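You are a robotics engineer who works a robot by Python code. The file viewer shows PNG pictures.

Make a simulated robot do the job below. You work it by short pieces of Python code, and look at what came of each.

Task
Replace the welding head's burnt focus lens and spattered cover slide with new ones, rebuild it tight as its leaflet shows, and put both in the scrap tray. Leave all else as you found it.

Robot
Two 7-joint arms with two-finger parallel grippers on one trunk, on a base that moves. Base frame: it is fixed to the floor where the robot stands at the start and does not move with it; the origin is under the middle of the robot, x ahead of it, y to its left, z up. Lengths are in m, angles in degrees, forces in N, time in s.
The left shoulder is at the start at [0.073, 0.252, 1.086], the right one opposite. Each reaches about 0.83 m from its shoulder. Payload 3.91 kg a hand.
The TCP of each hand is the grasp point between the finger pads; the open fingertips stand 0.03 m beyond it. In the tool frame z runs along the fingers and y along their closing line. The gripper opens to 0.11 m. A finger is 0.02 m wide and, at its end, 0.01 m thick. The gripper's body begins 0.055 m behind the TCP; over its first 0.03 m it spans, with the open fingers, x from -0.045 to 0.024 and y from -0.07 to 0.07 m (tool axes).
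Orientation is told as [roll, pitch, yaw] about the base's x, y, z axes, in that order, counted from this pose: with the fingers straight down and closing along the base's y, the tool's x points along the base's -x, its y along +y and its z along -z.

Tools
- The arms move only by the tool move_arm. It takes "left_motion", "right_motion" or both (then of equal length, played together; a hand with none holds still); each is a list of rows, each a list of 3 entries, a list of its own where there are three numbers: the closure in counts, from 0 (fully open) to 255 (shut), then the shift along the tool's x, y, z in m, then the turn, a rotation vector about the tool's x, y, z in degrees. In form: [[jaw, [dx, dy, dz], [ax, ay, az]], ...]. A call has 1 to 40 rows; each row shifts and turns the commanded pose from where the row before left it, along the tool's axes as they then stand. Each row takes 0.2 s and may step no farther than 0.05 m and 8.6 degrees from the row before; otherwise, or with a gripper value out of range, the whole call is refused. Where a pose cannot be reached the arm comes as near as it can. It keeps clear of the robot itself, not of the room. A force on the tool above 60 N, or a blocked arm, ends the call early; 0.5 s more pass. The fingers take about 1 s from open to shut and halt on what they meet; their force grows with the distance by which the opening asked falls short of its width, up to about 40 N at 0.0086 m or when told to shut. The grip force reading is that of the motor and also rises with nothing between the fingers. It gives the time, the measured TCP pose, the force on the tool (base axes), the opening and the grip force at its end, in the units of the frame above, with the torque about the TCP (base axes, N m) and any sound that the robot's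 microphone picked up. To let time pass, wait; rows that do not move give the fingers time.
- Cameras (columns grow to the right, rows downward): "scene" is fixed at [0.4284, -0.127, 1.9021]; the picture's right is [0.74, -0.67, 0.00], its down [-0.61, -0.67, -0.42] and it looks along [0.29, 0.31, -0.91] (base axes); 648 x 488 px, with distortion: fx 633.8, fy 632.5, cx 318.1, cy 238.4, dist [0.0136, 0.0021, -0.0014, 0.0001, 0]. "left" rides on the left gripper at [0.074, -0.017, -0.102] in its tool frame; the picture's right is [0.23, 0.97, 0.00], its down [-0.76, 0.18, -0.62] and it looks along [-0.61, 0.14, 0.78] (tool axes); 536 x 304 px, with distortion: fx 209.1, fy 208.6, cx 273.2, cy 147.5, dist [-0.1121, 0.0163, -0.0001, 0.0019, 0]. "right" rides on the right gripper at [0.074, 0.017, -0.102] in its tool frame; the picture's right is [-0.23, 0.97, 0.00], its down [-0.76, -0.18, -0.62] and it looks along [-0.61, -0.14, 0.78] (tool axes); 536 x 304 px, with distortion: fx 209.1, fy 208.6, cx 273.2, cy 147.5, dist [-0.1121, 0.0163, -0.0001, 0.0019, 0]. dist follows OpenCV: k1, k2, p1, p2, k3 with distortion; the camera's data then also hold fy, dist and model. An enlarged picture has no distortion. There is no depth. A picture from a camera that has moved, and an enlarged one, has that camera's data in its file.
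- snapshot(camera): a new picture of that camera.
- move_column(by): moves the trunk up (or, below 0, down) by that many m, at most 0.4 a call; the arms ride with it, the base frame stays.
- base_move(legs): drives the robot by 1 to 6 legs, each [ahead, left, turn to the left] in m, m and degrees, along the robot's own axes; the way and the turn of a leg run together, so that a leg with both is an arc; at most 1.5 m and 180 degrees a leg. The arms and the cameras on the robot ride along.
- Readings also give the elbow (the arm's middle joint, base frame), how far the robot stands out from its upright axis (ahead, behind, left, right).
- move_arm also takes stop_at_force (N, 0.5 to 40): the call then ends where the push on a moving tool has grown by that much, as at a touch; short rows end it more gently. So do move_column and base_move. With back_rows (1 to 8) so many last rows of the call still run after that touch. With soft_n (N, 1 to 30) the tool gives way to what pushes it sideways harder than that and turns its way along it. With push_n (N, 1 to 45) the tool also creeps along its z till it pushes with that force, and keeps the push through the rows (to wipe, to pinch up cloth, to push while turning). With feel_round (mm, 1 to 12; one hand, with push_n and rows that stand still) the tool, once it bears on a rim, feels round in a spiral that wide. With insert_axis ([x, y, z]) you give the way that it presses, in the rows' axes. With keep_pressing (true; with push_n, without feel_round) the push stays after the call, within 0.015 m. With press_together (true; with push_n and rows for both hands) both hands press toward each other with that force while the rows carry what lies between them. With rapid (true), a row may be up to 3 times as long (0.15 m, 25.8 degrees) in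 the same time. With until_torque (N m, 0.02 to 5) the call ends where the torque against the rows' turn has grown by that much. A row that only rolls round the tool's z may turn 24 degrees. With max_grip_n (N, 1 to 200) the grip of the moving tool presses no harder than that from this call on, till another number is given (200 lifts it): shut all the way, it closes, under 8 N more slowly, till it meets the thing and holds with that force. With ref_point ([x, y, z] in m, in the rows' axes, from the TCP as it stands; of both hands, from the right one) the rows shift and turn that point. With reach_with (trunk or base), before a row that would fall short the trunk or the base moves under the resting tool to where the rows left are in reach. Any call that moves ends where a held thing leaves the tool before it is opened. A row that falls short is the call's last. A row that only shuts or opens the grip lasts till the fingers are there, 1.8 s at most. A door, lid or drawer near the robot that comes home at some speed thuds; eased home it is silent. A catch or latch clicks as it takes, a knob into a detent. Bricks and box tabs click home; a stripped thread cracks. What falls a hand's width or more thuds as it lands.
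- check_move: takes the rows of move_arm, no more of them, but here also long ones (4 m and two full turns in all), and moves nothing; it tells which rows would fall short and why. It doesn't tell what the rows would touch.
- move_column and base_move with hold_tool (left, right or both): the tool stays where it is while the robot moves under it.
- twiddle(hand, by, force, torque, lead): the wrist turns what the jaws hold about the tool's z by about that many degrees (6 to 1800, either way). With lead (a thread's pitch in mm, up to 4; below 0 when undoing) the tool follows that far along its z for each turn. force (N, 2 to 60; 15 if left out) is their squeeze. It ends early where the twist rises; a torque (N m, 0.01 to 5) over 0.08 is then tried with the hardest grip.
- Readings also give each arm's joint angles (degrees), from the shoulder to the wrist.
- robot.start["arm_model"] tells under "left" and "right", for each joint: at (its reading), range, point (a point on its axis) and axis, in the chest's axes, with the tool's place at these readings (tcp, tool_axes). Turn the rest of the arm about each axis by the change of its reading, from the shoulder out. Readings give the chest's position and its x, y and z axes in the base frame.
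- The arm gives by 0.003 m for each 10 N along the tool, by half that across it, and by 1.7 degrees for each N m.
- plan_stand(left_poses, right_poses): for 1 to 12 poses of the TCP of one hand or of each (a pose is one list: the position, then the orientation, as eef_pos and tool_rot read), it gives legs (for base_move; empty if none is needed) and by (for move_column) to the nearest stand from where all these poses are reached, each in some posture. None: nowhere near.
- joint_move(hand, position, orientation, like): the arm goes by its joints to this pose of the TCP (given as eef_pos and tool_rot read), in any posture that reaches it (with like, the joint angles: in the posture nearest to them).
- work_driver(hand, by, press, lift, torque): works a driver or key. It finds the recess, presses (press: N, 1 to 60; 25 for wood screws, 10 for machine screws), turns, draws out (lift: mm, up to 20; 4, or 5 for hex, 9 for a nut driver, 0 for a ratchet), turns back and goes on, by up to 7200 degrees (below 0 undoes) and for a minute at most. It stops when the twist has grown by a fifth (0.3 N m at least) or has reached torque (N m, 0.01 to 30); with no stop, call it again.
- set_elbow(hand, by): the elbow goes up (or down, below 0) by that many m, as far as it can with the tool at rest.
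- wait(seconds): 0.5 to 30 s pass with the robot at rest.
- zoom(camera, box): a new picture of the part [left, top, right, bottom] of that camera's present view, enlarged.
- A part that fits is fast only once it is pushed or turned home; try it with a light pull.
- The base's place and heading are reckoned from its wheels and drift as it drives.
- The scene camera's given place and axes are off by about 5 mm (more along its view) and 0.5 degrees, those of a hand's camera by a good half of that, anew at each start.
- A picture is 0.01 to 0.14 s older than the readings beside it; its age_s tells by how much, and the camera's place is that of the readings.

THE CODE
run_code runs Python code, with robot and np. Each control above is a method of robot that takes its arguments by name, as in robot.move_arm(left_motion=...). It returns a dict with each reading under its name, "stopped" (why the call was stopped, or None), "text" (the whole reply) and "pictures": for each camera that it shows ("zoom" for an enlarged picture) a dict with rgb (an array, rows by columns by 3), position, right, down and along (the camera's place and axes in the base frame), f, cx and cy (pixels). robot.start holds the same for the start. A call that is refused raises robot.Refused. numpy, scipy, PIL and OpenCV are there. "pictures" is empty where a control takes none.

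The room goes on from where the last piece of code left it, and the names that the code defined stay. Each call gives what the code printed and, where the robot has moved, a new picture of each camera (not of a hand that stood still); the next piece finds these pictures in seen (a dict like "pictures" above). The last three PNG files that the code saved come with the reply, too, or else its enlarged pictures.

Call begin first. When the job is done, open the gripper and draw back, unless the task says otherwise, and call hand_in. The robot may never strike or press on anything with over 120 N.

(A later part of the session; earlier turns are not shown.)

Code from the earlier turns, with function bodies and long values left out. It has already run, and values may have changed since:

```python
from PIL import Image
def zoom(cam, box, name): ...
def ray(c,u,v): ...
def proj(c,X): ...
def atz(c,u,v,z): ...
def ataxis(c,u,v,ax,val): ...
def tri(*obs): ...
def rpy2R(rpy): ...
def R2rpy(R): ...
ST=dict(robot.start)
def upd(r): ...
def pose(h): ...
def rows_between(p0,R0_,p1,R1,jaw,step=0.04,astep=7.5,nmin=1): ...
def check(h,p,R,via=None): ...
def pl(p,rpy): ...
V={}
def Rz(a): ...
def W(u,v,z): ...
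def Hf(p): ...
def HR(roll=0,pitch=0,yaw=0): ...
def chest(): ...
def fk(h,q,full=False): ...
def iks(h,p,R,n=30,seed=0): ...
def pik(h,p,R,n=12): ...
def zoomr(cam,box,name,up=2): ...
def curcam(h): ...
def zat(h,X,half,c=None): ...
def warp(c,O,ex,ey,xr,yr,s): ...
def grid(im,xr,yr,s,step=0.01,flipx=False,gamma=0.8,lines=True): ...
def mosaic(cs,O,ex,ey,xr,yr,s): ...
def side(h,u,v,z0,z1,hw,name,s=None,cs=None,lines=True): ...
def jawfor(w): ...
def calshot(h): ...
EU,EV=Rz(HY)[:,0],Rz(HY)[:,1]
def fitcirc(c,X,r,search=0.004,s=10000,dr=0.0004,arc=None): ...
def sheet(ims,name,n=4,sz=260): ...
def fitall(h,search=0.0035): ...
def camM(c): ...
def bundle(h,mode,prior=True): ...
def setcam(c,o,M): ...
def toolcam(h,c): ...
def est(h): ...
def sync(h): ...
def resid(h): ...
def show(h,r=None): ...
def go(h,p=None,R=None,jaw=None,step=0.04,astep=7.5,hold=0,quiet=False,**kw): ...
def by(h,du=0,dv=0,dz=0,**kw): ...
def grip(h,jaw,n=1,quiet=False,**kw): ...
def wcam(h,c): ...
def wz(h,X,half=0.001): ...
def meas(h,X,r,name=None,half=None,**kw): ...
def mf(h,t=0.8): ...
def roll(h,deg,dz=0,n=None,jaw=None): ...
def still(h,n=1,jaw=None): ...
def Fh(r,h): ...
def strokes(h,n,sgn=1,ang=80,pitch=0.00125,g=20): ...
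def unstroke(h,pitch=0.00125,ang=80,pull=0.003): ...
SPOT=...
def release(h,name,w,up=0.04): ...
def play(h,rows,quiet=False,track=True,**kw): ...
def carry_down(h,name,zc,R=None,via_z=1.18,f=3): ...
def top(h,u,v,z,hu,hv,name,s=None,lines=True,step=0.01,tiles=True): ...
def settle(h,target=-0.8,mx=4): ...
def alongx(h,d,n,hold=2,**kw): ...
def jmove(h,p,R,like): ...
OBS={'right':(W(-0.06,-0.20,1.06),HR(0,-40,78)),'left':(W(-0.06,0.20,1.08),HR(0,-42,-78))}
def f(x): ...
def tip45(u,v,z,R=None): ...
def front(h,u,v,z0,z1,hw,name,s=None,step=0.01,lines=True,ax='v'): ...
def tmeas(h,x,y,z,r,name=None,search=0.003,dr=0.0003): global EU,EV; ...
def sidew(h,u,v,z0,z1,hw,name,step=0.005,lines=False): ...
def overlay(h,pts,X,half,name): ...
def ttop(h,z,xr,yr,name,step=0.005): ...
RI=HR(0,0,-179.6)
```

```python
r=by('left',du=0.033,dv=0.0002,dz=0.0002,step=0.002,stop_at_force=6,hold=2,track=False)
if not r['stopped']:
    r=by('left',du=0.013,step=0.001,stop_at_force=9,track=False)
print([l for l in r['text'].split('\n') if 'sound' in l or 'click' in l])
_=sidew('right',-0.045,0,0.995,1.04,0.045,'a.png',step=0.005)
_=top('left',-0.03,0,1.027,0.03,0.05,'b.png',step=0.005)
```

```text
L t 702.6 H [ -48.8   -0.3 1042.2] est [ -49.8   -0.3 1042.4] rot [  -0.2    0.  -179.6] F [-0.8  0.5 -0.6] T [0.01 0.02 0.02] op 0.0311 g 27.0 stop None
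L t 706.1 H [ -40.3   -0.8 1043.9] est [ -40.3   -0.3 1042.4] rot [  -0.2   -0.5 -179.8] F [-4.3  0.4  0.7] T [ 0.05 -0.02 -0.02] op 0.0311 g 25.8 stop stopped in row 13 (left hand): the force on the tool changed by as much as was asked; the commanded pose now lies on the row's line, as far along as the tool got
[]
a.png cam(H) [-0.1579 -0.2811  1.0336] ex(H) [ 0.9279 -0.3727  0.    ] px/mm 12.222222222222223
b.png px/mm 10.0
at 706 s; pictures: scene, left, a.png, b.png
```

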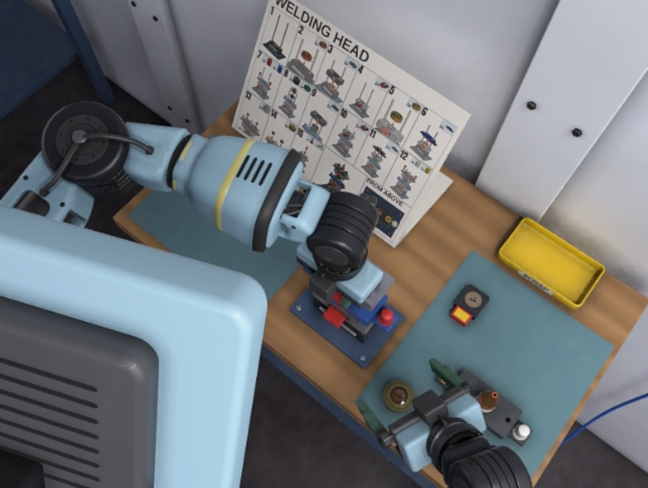

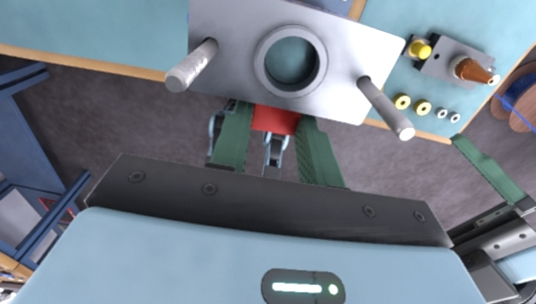

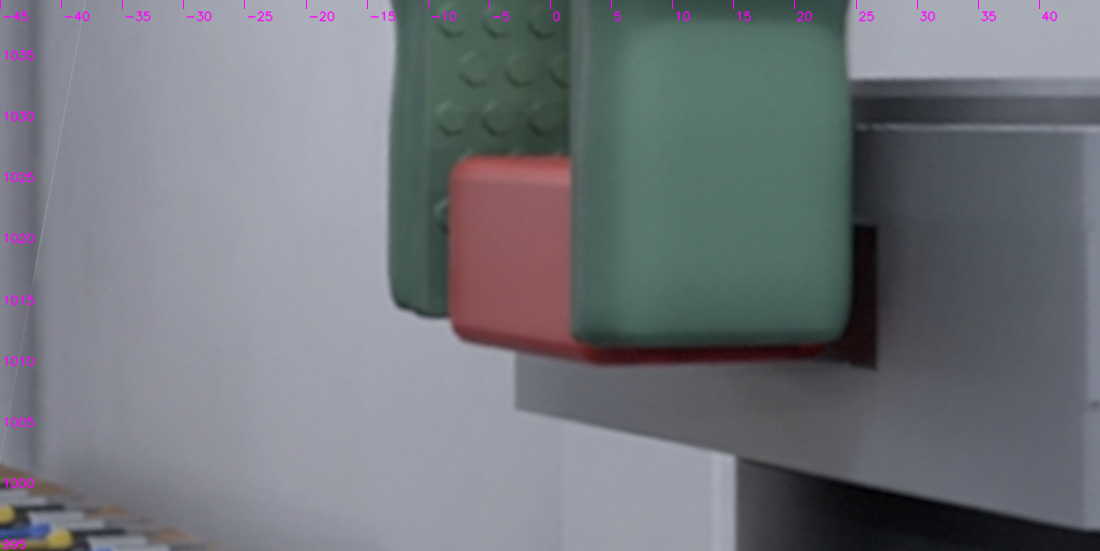

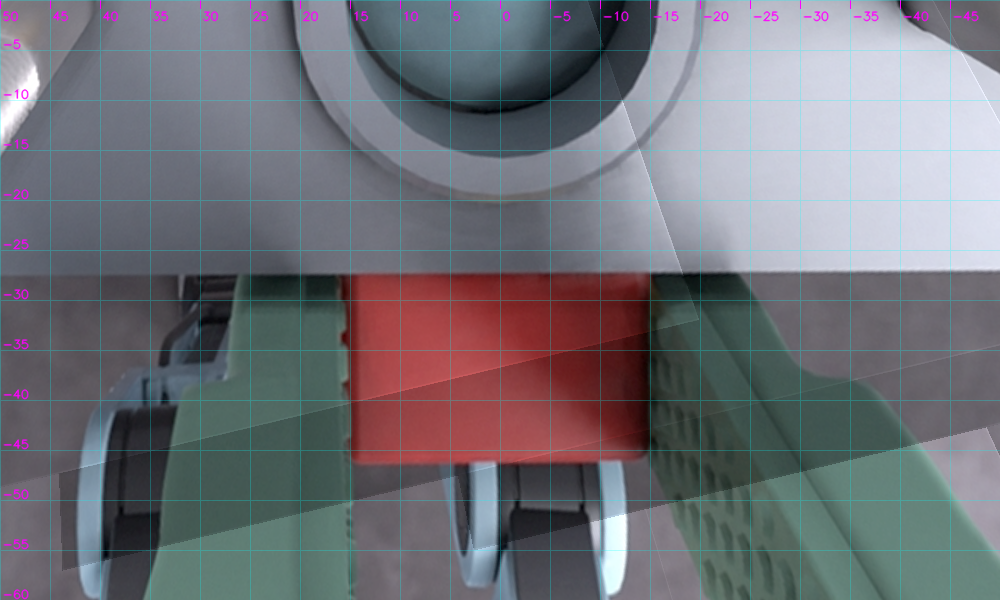

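```python
grip('left',jawfor(0.046),2)
by('left',du=-0.004,dz=0.03,step=0.005,quiet=True)
by('left',du=-0.04,dz=0.04,step=0.01,hold=2)
_=sidew('right',-0.015,0,0.94,1.05,0.075,'a.png',step=0.01)
_=top('left',-0.03,0,1.0275,0.03,0.05,'b.png',step=0.005)
```

```text
L t 707.2 H [ -40.5   -0.8 1043.8] est [ -40.3   -0.3 1042.4] rot [  -0.2   -0.2 -179.9] F [-0.3  0.6 -0.1] T [ 0.02 -0.05 -0.02] op 0.0462 g 0.1 stop None
L t 710.7 H [ -83.2    0.4 1114.4] est [ -83.7   -0.3 1112.9] rot [  -0.1   -0.3 -179.7] F [ 0.1 -0.6  0.1] T [-0.01  0.    0.  ] op 0.0462 g 0.0 stop None
a.png cam(H) [-0.1579 -0.2811  1.0336] ex(H) [ 0.8914 -0.4532  0.    ] px/mm 7.272727272727266
b.png px/mm 10.0
at 711 s; pictures: scene, left, a.png, b.png
```

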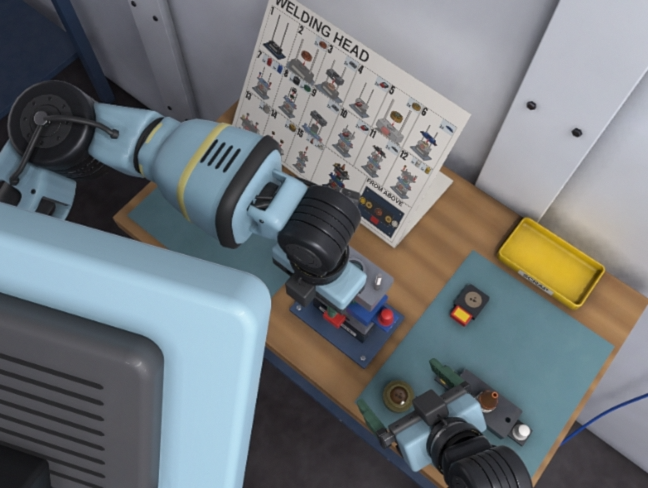

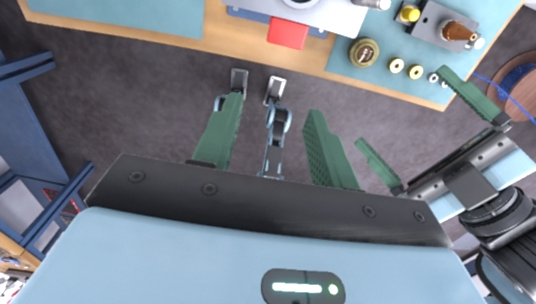

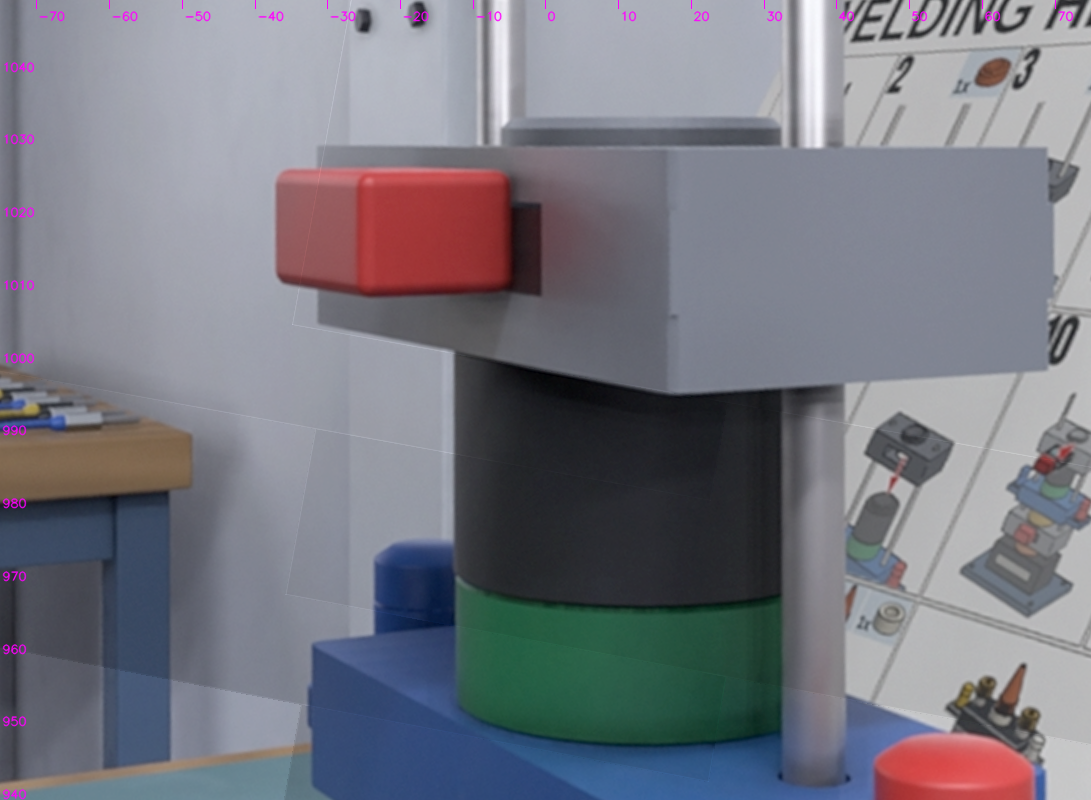

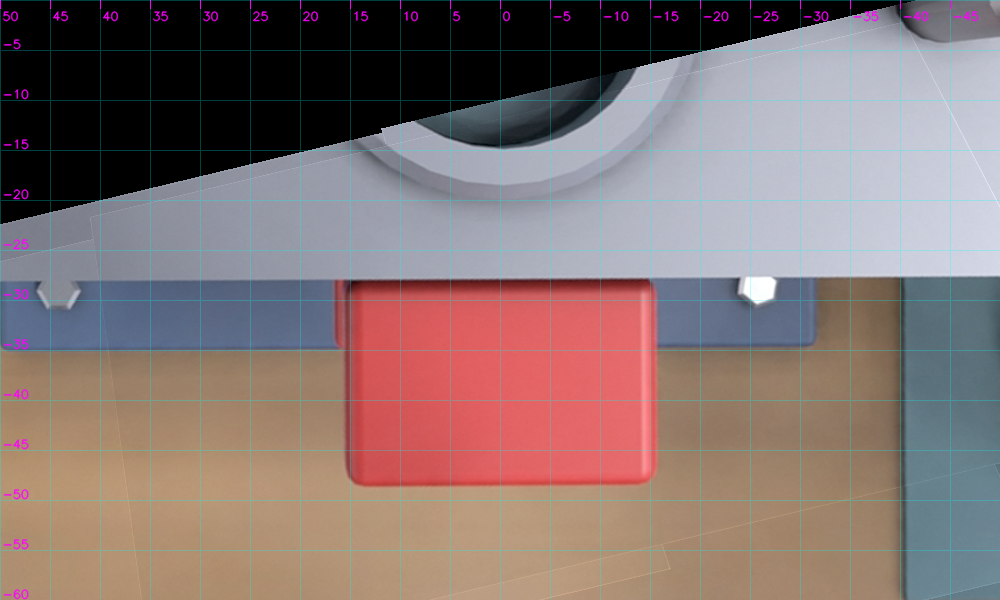

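```python
go('left',W(-0.10,0.20,1.12),HR(0,0,-150),step=0.02,astep=6,quiet=True)
go('left',W(-0.10,0.20,1.10),HR(0,-20,-70),step=0.02,astep=6,jaw=0,quiet=True)
go('left',*OBS['left'],step=0.02,astep=5,hold=1); print(ST['left_joint angles'])
go('right',W(-0.03,-0.24,1.05),HR(0,0,90),jaw=jawfor(0.070),step=0.02,astep=5,quiet=True)
go('right',W(0.0175,-0.275,1.0),HR(0,0,90),step=0.02,quiet=True)
go('right',W(0.0175,-0.275,0.95),HR(0,0,90),step=0.01,hold=2); print(ST['right_joint angles'])
V['top3']=top('right',0.0175,-0.275,0.843,0.04,0.07,'a.png')
```

```text
L t 719.9 H [-100.4  160.5 1082.8] est [-100.1  160.2 1084.7] rot [ -0.3 -48.4 -57.8] F [-0.7 -0.5  0.1] T [ 0.01 -0.01 -0.02] op 0.1102 g 0.0 stop None
[122.8, 67.1, -101.7, 133.4, 85.2, -38.9, 11.6]
R t 725.7 H [  18.1 -275.7  948.5] est [  17.6 -275.3  949.7] rot [-0.1  0.  90. ] F [-0.5  0.5 -0.5] T [ 0.01 -0.01  0.  ] op 0.0701 g 0.0 stop None
[107.5, 45.1, -96.0, 88.7, 88.1, -82.0, -45.8]
a.png px/mm 7.142857142857142
at 726 s; pictures: scene, right, left, a.png
```

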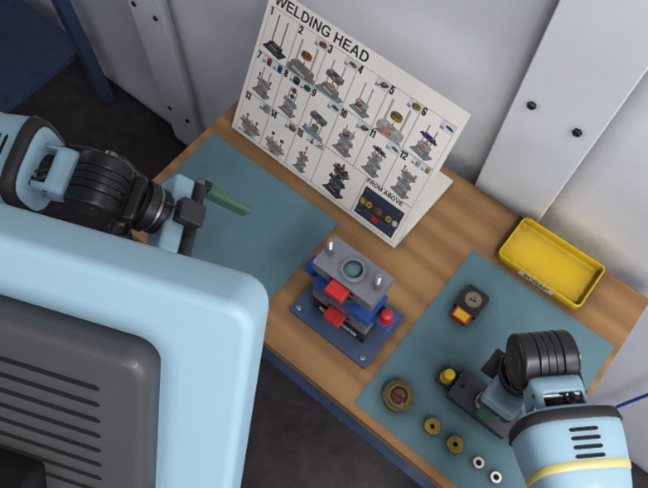

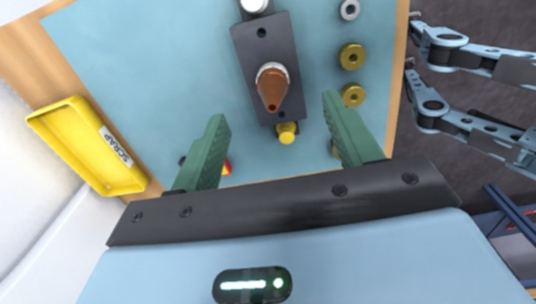

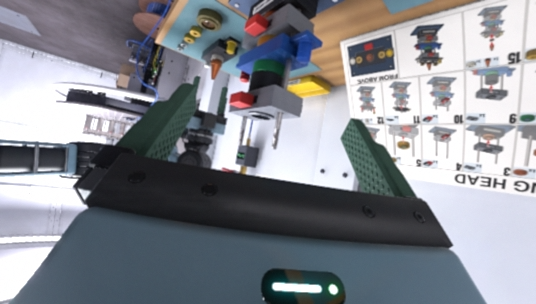

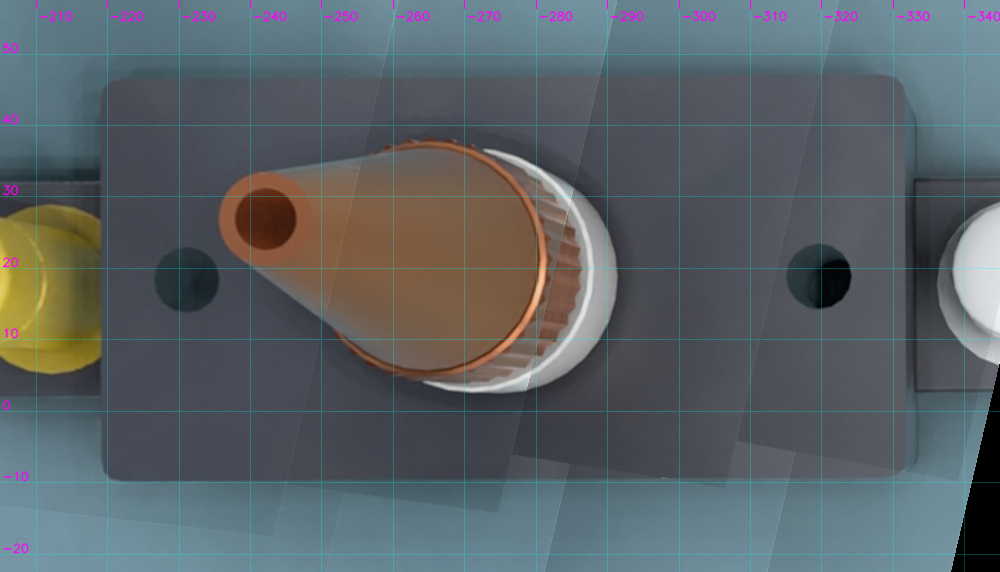

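```python
RB=HR(0,0,90.3)
go('right',W(0.0186,-0.2757,0.895),RB,step=0.008,quiet=True)
r=go('right',W(0.0186,-0.2757,0.861),RB,step=0.003,stop_at_force=4)
r=grip('right',255,2,max_grip_n=32)
if 0.054<r['right_opening']<0.058:
    by('right',dz=0.035,step=0.005,hold=1)
    HB,_=tmeas('right',0.044,0,0.0175,0.0045,'a.png')
    V['tp_held']=ttop('right',0.0175,(0.0,0.07),(-0.04,0.04),'b.png')
```

```text
R t 730.4 H [  18.2 -274.7  859.1] est [  18.7 -275.8  860.6] rot [ 0.   0.1 90.4] F [-0.5  0.7  0.4] T [-0.01  0.01 -0.01] op 0.0701 g 0.1 stop None
R t 731.6 H [  18.  -274.7  858.9] est [  18.7 -275.8  860.6] rot [ 0.   0.1 90.4] F [-0.3 -0.7 -1. ] T [ 0.04 -0.03 -0.01] op 0.0555 g 31.3 stop None
R t 733.3 H [  16.7 -275.3  894.4] est [  18.6 -275.6  895.2] rot [ 0.   0.1 90.4] F [-0.2  1.5 -5. ] T [ 0.03 -0.   -0.01] op 0.0555 g 31.6 stop None
tool-frame circle [43.7   0.05 17.5 ] r 4.55
b.png px/mm 11.428571428571427 right=+y up=+x
at 733 s; pictures: scene, right, a.png, b.png
```

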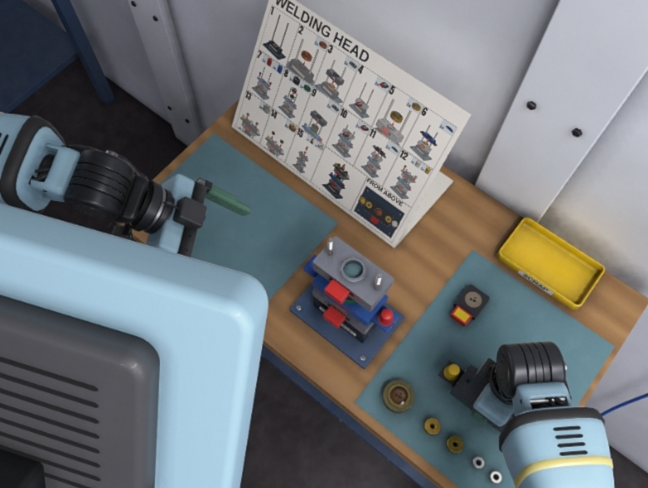

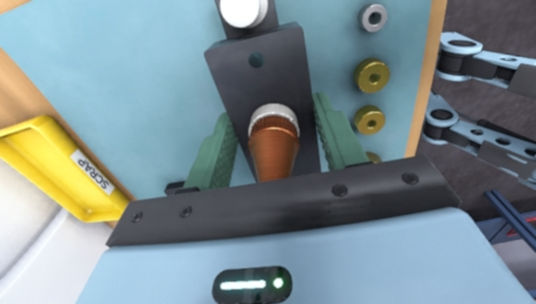

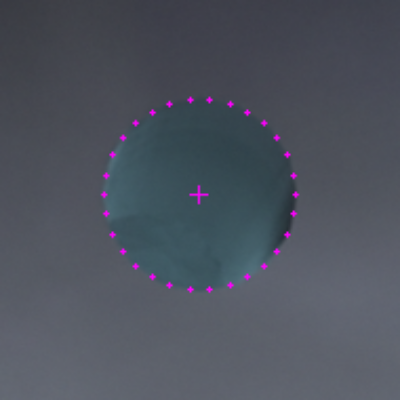

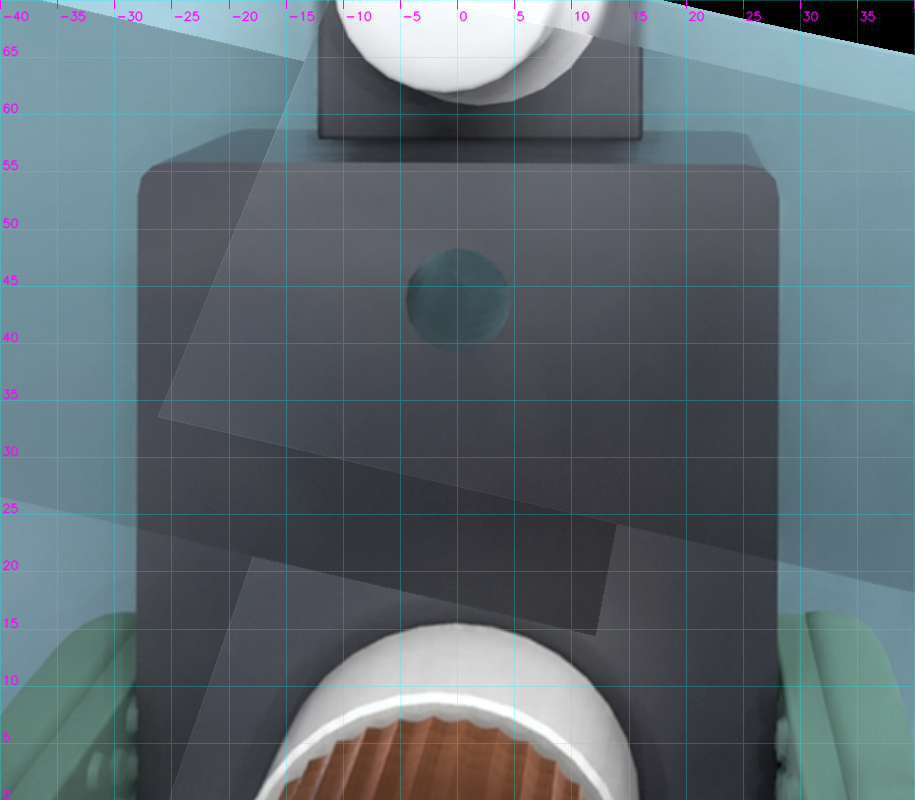

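```python
go('right',W(0.03,-0.26,1.14),RB,step=0.018,quiet=True)
go('right',W(0.064,-0.03,1.14),RB,step=0.018,quiet=True)
go('right',W(0.064,-0.001,1.135),RB,step=0.008,hold=2); print(ST['right_joint angles'])
RR_,_,_=meas('right',W(0.0,-0.045,1.080),0.0029,'c.png',search=0.003,dr=0.0001)
tgt=RR_-RB@np.array([HB[0],HB[1],0]); tgt[2]=1.132; print(Hf(tgt))
if np.linalg.norm(Hf(tgt)[:2]-[0,-0.001])<0.003:
    go('right',tgt,RB,step=0.008,quiet=True)
    tgt[2]=1.1245; go('right',tgt,RB,step=0.003,hold=2)
    _=sidew('left',0,0,1.06,1.105,0.08,'a.png')
    _=top('right',0,-0.05,1.0293,0.04,0.04,'b.png',step=0.005)
```

```text
R t 741.7 H [  62.1   -2.1 1136.2] est [  63.6   -1.2 1135. ] rot [ 0.   0.1 90.4] F [-0.4 -0.4 -5.1] T [0.02 0.01 0.01] op 0.0555 g 31.3 stop None
[122.6, -1.4, -88.3, 46.9, 98.3, -99.6, -41.0]
circle at H [   1.08  -44.15 1080.  ] r 2.9 rel. TCP [-62.49 -42.95 -55.04]
[ 0.0009 -0.0005  1.132 ]
R t 744.9 H [  -0.7   -0.  1124.7] est [   0.5   -0.4 1124.6] rot [ 0.   0.1 90.4] F [-0.9 -0.7 -5.3] T [-0.02  0.02 -0.01] op 0.0555 g 31.6 stop None
a.png cam(H) [-0.181   0.2559  1.0988] ex(H) [-0.8164 -0.5775  0.    ] px/mm 6.875
b.png px/mm 10.0
at 745 s; pictures: scene, right, c.png, a.png, b.png
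```

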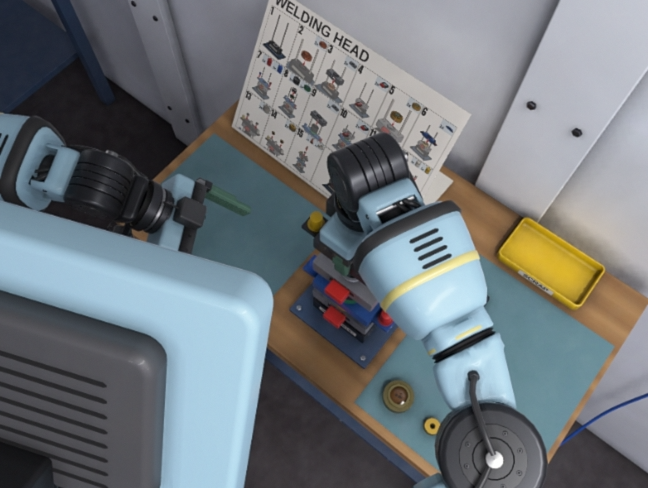

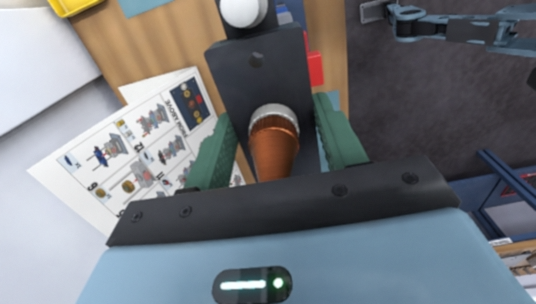

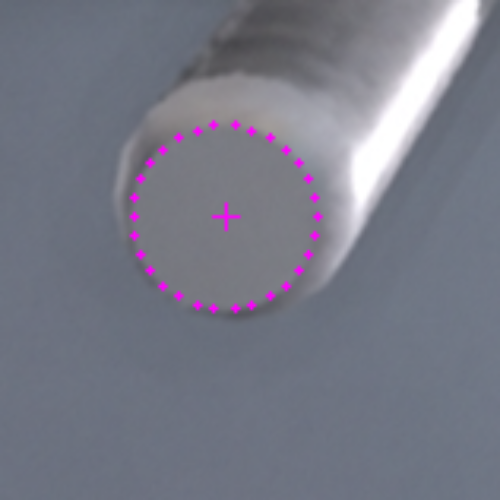

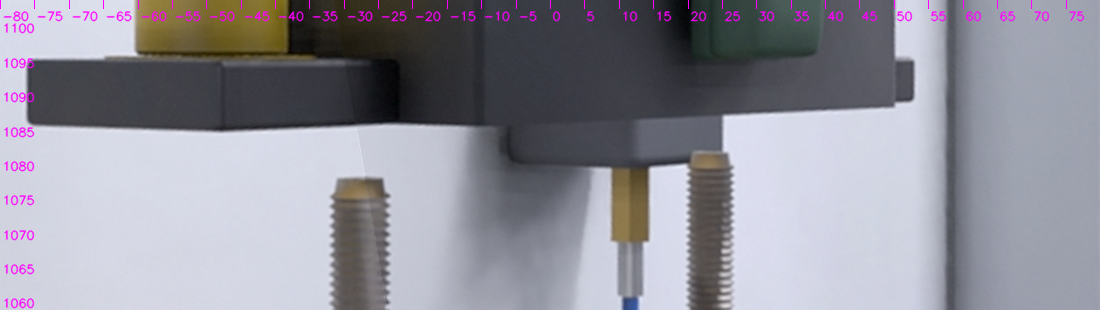

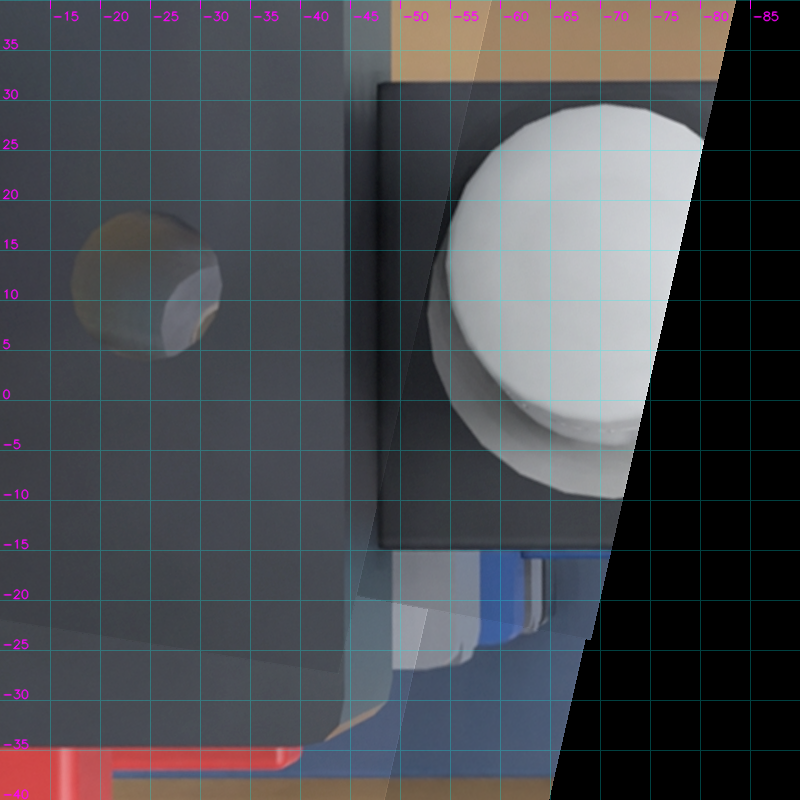

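```python
r=by('right',dz=-0.014,step=0.001,stop_at_force=5,hold=2)
if not r['stopped']:
    r=by('right',dz=-0.03,step=0.003,stop_at_force=6,hold=2)
if not r['stopped']:
    r=by('right',dz=-0.018,step=0.001,stop_at_force=9)
_=sidew('left',0,0,0.99,1.10,0.08,'a.png',step=0.01)
```

```text
R t 748.3 H [   0.1   -1.5 1112.1] est [   0.3   -0.7 1110.8] rot [ 0.   0.1 90.4] F [-0.9 -0.1 -6.1] T [ 0.01  0.01 -0.01] op 0.0555 g 31.0 stop None
R t 750.9 H [  -0.6   -0.6 1081.2] est [   0.    -0.9 1081.1] rot [ 0.   0.1 90.4] F [-0.7 -0.3 -5.1] T [0.02 0.01 0.  ] op 0.0555 g 31.5 stop None
R t 755.2 H [   0.3   -1.8 1067.7] est [   0.    -1.  1067.7] rot [ 0.   0.1 90.4] F [-0.  -0.8 -5.4] T [0.02 0.06 0.  ] op 0.0555 g 31.6 stop stopped in row 18 (right hand): the force on the tool changed by as much as was asked; the commanded pose now lies on the row's line, as far along as the tool got
a.png cam(H) [-0.181   0.2559  1.0988] ex(H) [-0.8164 -0.5775  0.    ] px/mm 6.875
at 755 s; pictures: scene, right, a.png
```

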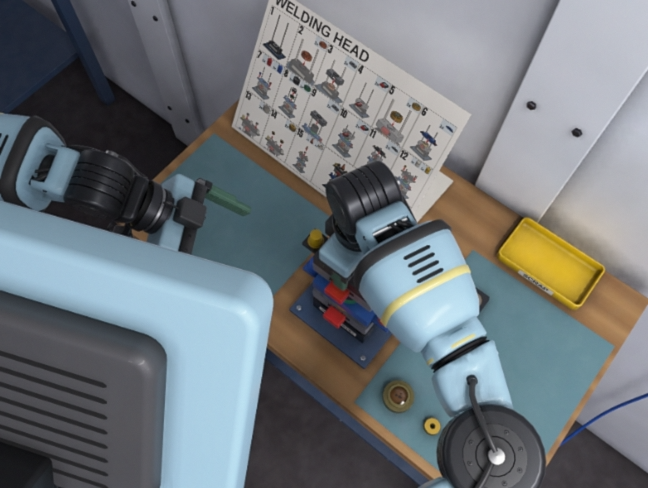

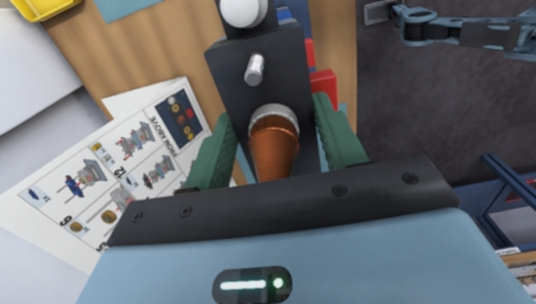

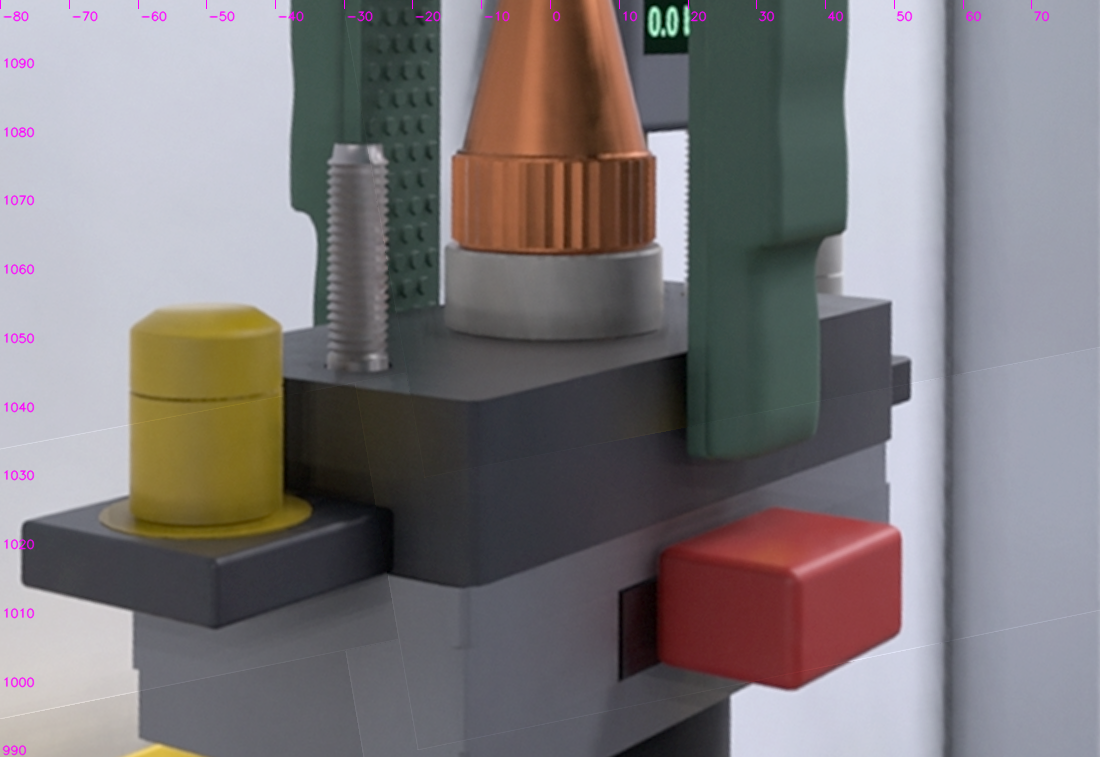

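```python
settle('right',2.0)
grip('right',jawfor(0.070),2)
by('right',dz=0.03,step=0.005,quiet=True)
by('right',dz=0.07,step=0.015,quiet=True)
R90=HR(0,0,90)
def fetch(name,r_fit,ztop,open_w,zg,g,img):
    u,v=SPOT[name]
    go('right',W(-0.04,-0.2,1.17),R90,step=0.03,quiet=True,jaw=jawfor(open_w))
    go('right',W(u,v,0.99),R90,step=0.03,quiet=True)
    go('right',W(u,v,0.91),R90,step=0.02,quiet=True)
    go('right',W(u,v,0.88),R90,step=0.008,hold=2)
    X,rr,z=meas('right',W(u,v,ztop),r_fit,img,search=0.004)
    return X
X=fetch('slvL',0.0088,0.833,0.030,0.855,12,'a.png')
```

```text
settled [ 0.3225 -0.1469  2.54  ] 3
R t 760.4 H [   0.    -1.7 1067.9] est [   0.    -1.  1064.7] rot [ 0.   0.1 90.4] F [-0.2  0.1 -0.2] T [0.   0.02 0.  ] op 0.0697 g 0.1 stop None
R t 769.7 H [ -63.3 -319.9  879. ] est [ -64.7 -320.1  879.8] rot [ 0.  -0.2 90. ] F [-0.9  0.4  0.5] T [-0.   -0.01  0.01] op 0.0308 g 0.0 stop None
circle at H [ -65.95 -320.75  833.  ] r 8.95 rel. TCP [ -1.3   -0.63 -46.81]
at 770 s; pictures: scene, right, a.png
```

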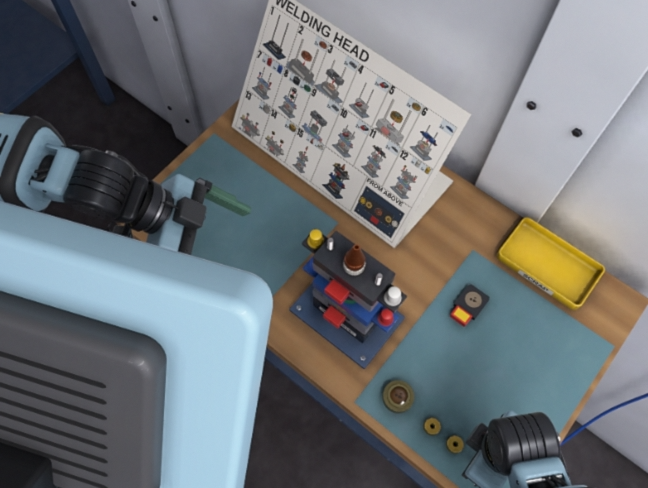

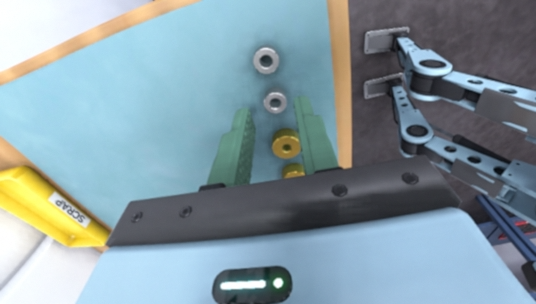

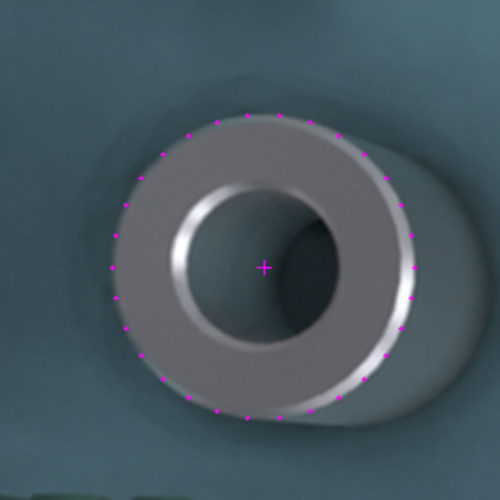

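```python
def pick_small(X,zg,g,wlo,whi):
    p=X.copy(); p[2]=zg
    r=go('right',p,R90,step=0.003,stop_at_force=3)
    r=grip('right',255,2,max_grip_n=g)
    assert wlo<r['right_opening']<whi
    by('right',dz=0.03,step=0.006,quiet=True,hold=1)
def to_rod(vr,held,img):
    go('right',W(-0.06,-0.25,1.05),R90,step=0.03,quiet=True)
    go('right',W(-0.03,-0.15,1.18),R90,step=0.03,quiet=True)
    go('right',W(0,vr+(0.014 if vr>0 else 0.0),1.18),R90,step=0.025,quiet=True)
    go('right',W(0,vr+0.012,1.15),R90,step=0.01,quiet=True)
    go('right',W(0,vr+0.012,1.132),R90,step=0.005,hold=2)
    X,_,_=meas('right',W(0.0,vr,1.080),0.0029,img,search=0.003,dr=0.0001)
    t=X-est('right')[1]@np.array([held[0],held[1],0]); return t
pick_small(X,0.855,12,0.0155,0.019)
HS,_=tmeas('right',0,0,0.022,0.0088,'a.png')
t=to_rod(0.044,HS,'b.png'); print(Hf(t))
```

```text
R t 771.9 H [ -64.6 -320.2  853.6] est [ -65.7 -320.7  854.6] rot [ 0.1 -0.2 90. ] F [-0.3 -1.   1.2] T [-0.   -0.02 -0.02] op 0.0308 g 0.0 stop None
R t 773.5 H [ -64.7 -320.1  853.6] est [ -65.7 -320.7  854.6] rot [ 0.  -0.2 90. ] F [-0.4  0.3  0.5] T [-0.   -0.02  0.01] op 0.0168 g 11.9 stop None
tool-frame circle [-0.85 -0.28 22.  ] r 8.55
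R t 783.6 H [  -1.6   56.8 1132.8] est [  -0.2   55.8 1132.2] rot [-0.2  0.1 90. ] F [-0.2 -0.3 -0.4] T [-0.01 -0.02  0.03] op 0.0168 g 11.3 stop None
circle at H [   0.3    42.55 1080.  ] r 2.95 rel. TCP [  0.52 -13.29 -52.19]
[0.     0.0417 1.08  ]
at 784 s; pictures: scene, right, a.png, b.png
```

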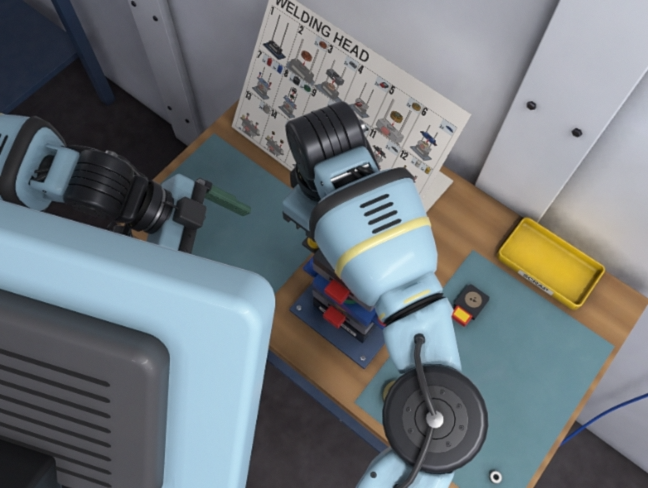

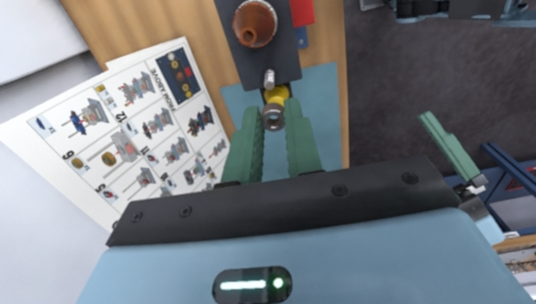

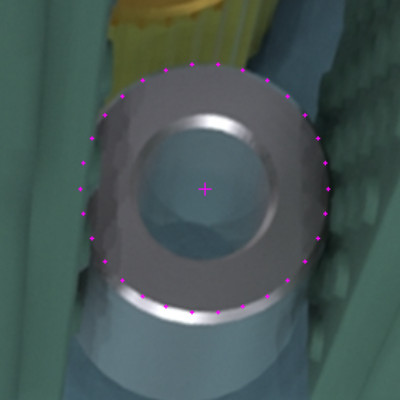

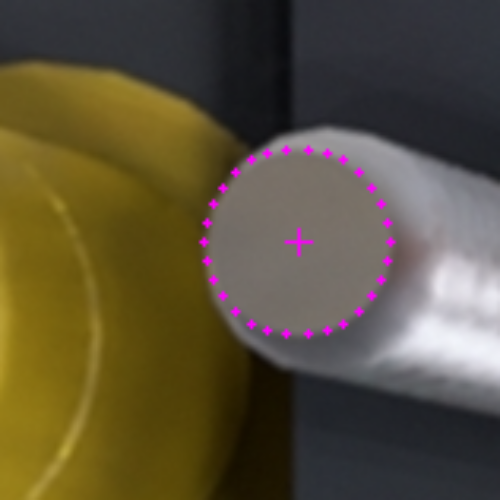

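```python
t[2]=1.1175; t=t+EV*0.0004
go('right',t,R90,step=0.003,hold=2)
_=sidew('left',0,0.044,1.065,1.105,0.03,'a.png')
```

```text
R t 785.5 H [  -1.2   41.7 1118.2] est [  -0.3   41.9 1117.7] rot [-0.2  0.1 90. ] F [ 0.2  0.5 -1.5] T [0.   0.01 0.01] op 0.0168 g 11.5 stop None
a.png cam(H) [-0.181   0.2559  1.0988] ex(H) [-0.7603 -0.6495  0.    ] px/mm 18.333333333333336
at 786 s; pictures: scene, right, a.png
```

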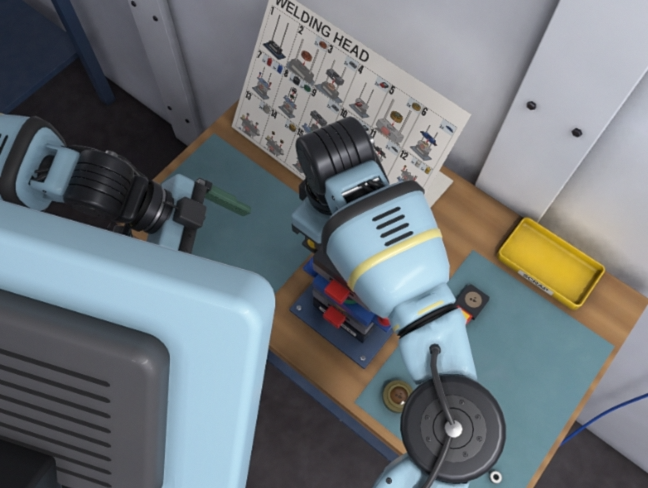

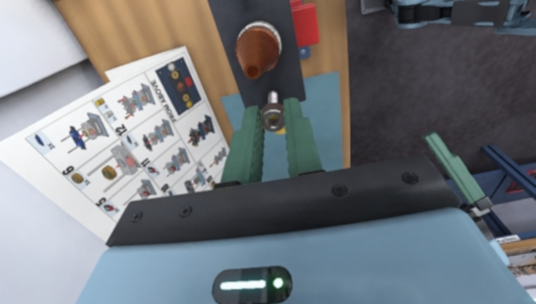

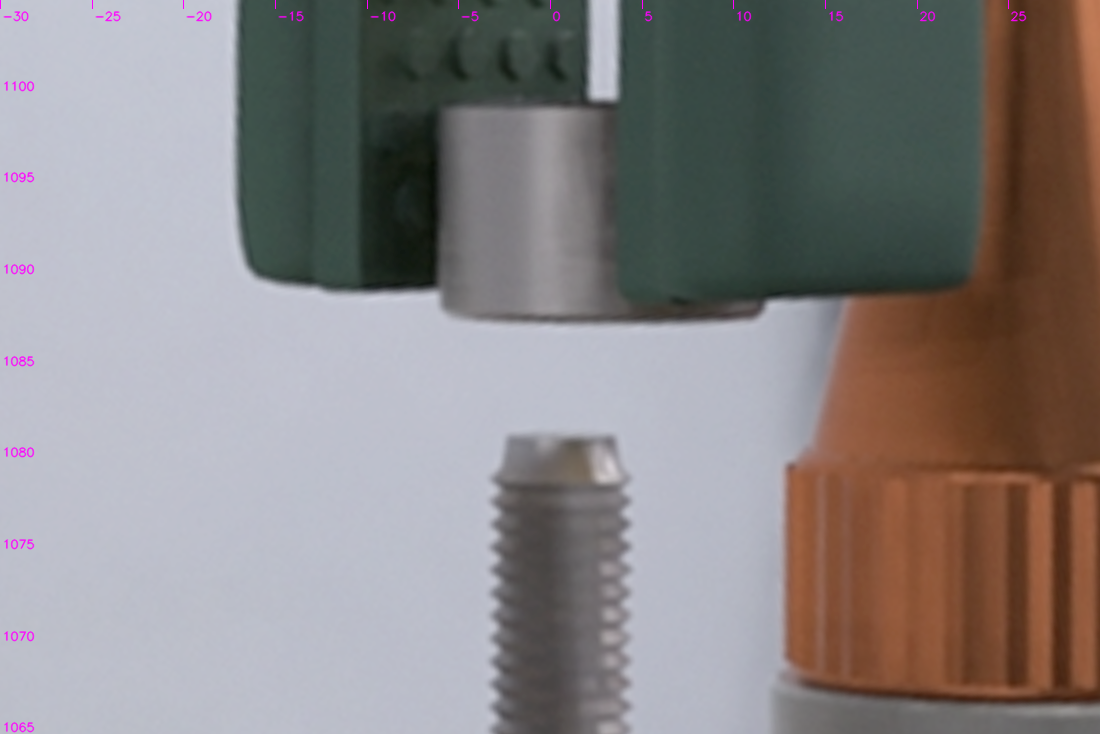

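```python
def tside(h,zr,hw,name,x=0.0):
    c=toolcam(h,curcam(h)); cs=[c]+[toolcam(h,zat(h,[x,0,z],0.02,c)) for z in np.arange(zr[0]+0.012,zr[1],0.025)]
    s=800/(zr[1]-zr[0])
    im=mosaic(cs,[x,0,0],[0,1,0],[0,0,1],(-hw,hw),zr,s)
    Image.fromarray(grid(im,(-hw,hw),zr,s,step=0.005)).save(name); print(name,'px/mm',s/1000,'right=+y up=+z(tool)')
tside('right',(0.0,0.085),0.025,'b.png')
```

```text
b.png px/mm 9.411764705882353 right=+y up=+z(tool)
at 786 s; pictures: b.png
```

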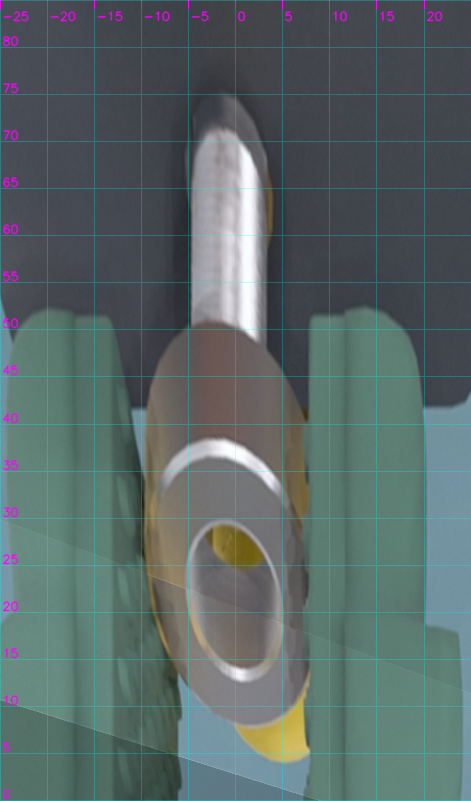

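```python
by('right',du=0.0011,dv=0.0021,dz=-0.003,step=0.002,hold=3)
_=sidew('left',0,0.044,1.065,1.105,0.03,'a.png')
tside('right',(0.0,0.085),0.025,'b.png')
```

```text
R t 786.6 H [  -0.    42.9 1116.5] est [   0.6   43.8 1115.1] rot [-0.2  0.1 90. ] F [ 0.4  0.1 -0.3] T [ 0.01  0.01 -0.03] op 0.0168 g 11.5 stop None
a.png cam(H) [-0.181   0.2559  1.0988] ex(H) [-0.7603 -0.6495  0.    ] px/mm 18.333333333333336
b.png px/mm 9.411764705882353 right=+y up=+z(tool)
at 787 s; pictures: scene, a.png, b.png
```

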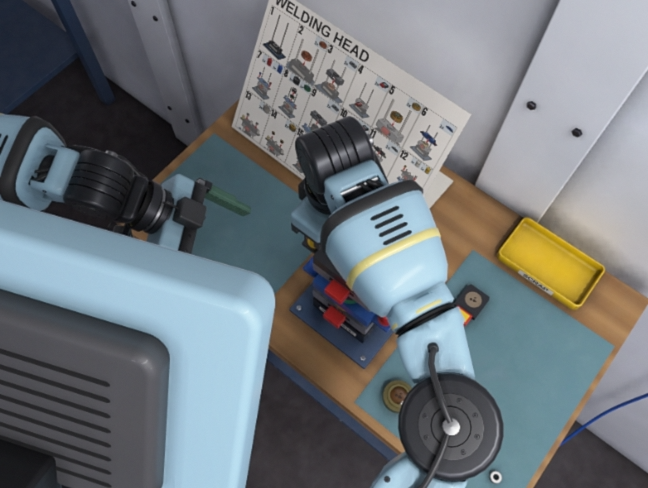

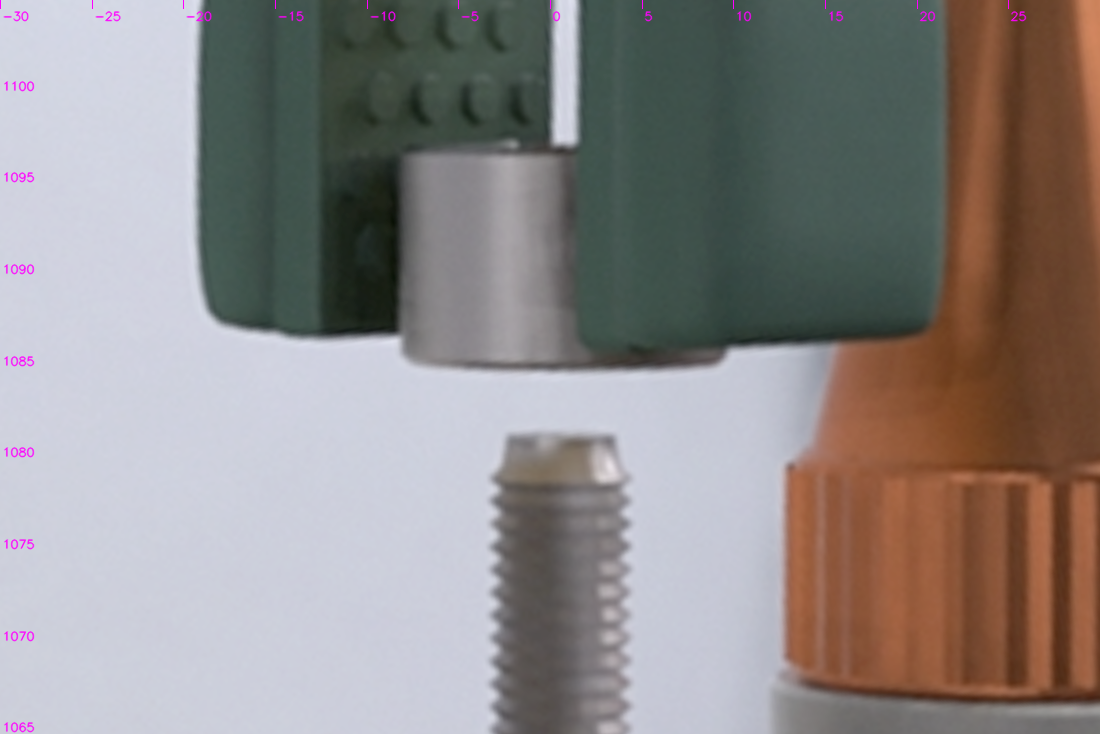

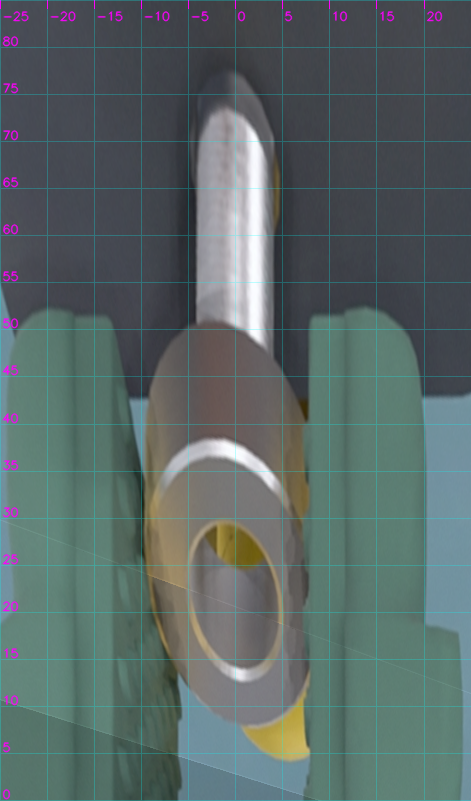

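```python
RODL=est('right')[0].copy()
r=by('right',dz=-0.010,step=0.001,stop_at_force=3)
if not r['stopped']: r=by('right',dz=-0.027,step=0.0015,stop_at_force=3)
_=sidew('left',0,0.044,1.04,1.09,0.035,'c.png')
if est('right')[0][2]<1.086:
    grip('right',jawfor(0.03),2,quiet=True)
    by('right',dz=0.035,step=0.007,quiet=True); by('right',dz=0.06,step=0.02,quiet=True)
    X=fetch('slvR',0.0088,0.833,0.030,0.855,12,'a.png')
```

```text
R t 788.9 H [   0.9   45.5 1106.3] est [   0.5   43.7 1105.4] rot [-0.2  0.1 90. ] F [-1.   0.2 -0.2] T [0.01 0.02 0.02] op 0.0168 g 11.6 stop None
R t 793.0 H [  -0.2   45.9 1084.4] est [   0.5   43.6 1084.4] rot [-0.2  0.1 90. ] F [-0.4 -0.   1.1] T [ 0.03  0.01 -0.01] op 0.0168 g 11.1 stop stopped in row 18 (right hand): the force on the tool changed by as much as was asked; the commanded pose now lies on the row's line, as far along as the tool got
c.png cam(H) [-0.181   0.2559  1.0988] ex(H) [-0.7603 -0.6495  0.    ] px/mm 15.714285714285712
big residual [-0.0003 -0.001  -0.0062  0.3675 -0.1492  0.3038]
R t 804.6 H [ -64.5 -354.2  879.1] est [ -64.9 -354.   879.8] rot [ 0.   0.1 89.9] F [-0.4  0.5 -0.6] T [-0.03  0.    0.  ] op 0.0306 g 0.1 stop None
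circle at H [ -65.22 -354.1   833.  ] r 8.9 rel. TCP [ -0.35  -0.09 -46.77]
at 805 s; pictures: scene, right, c.png, a.png
```

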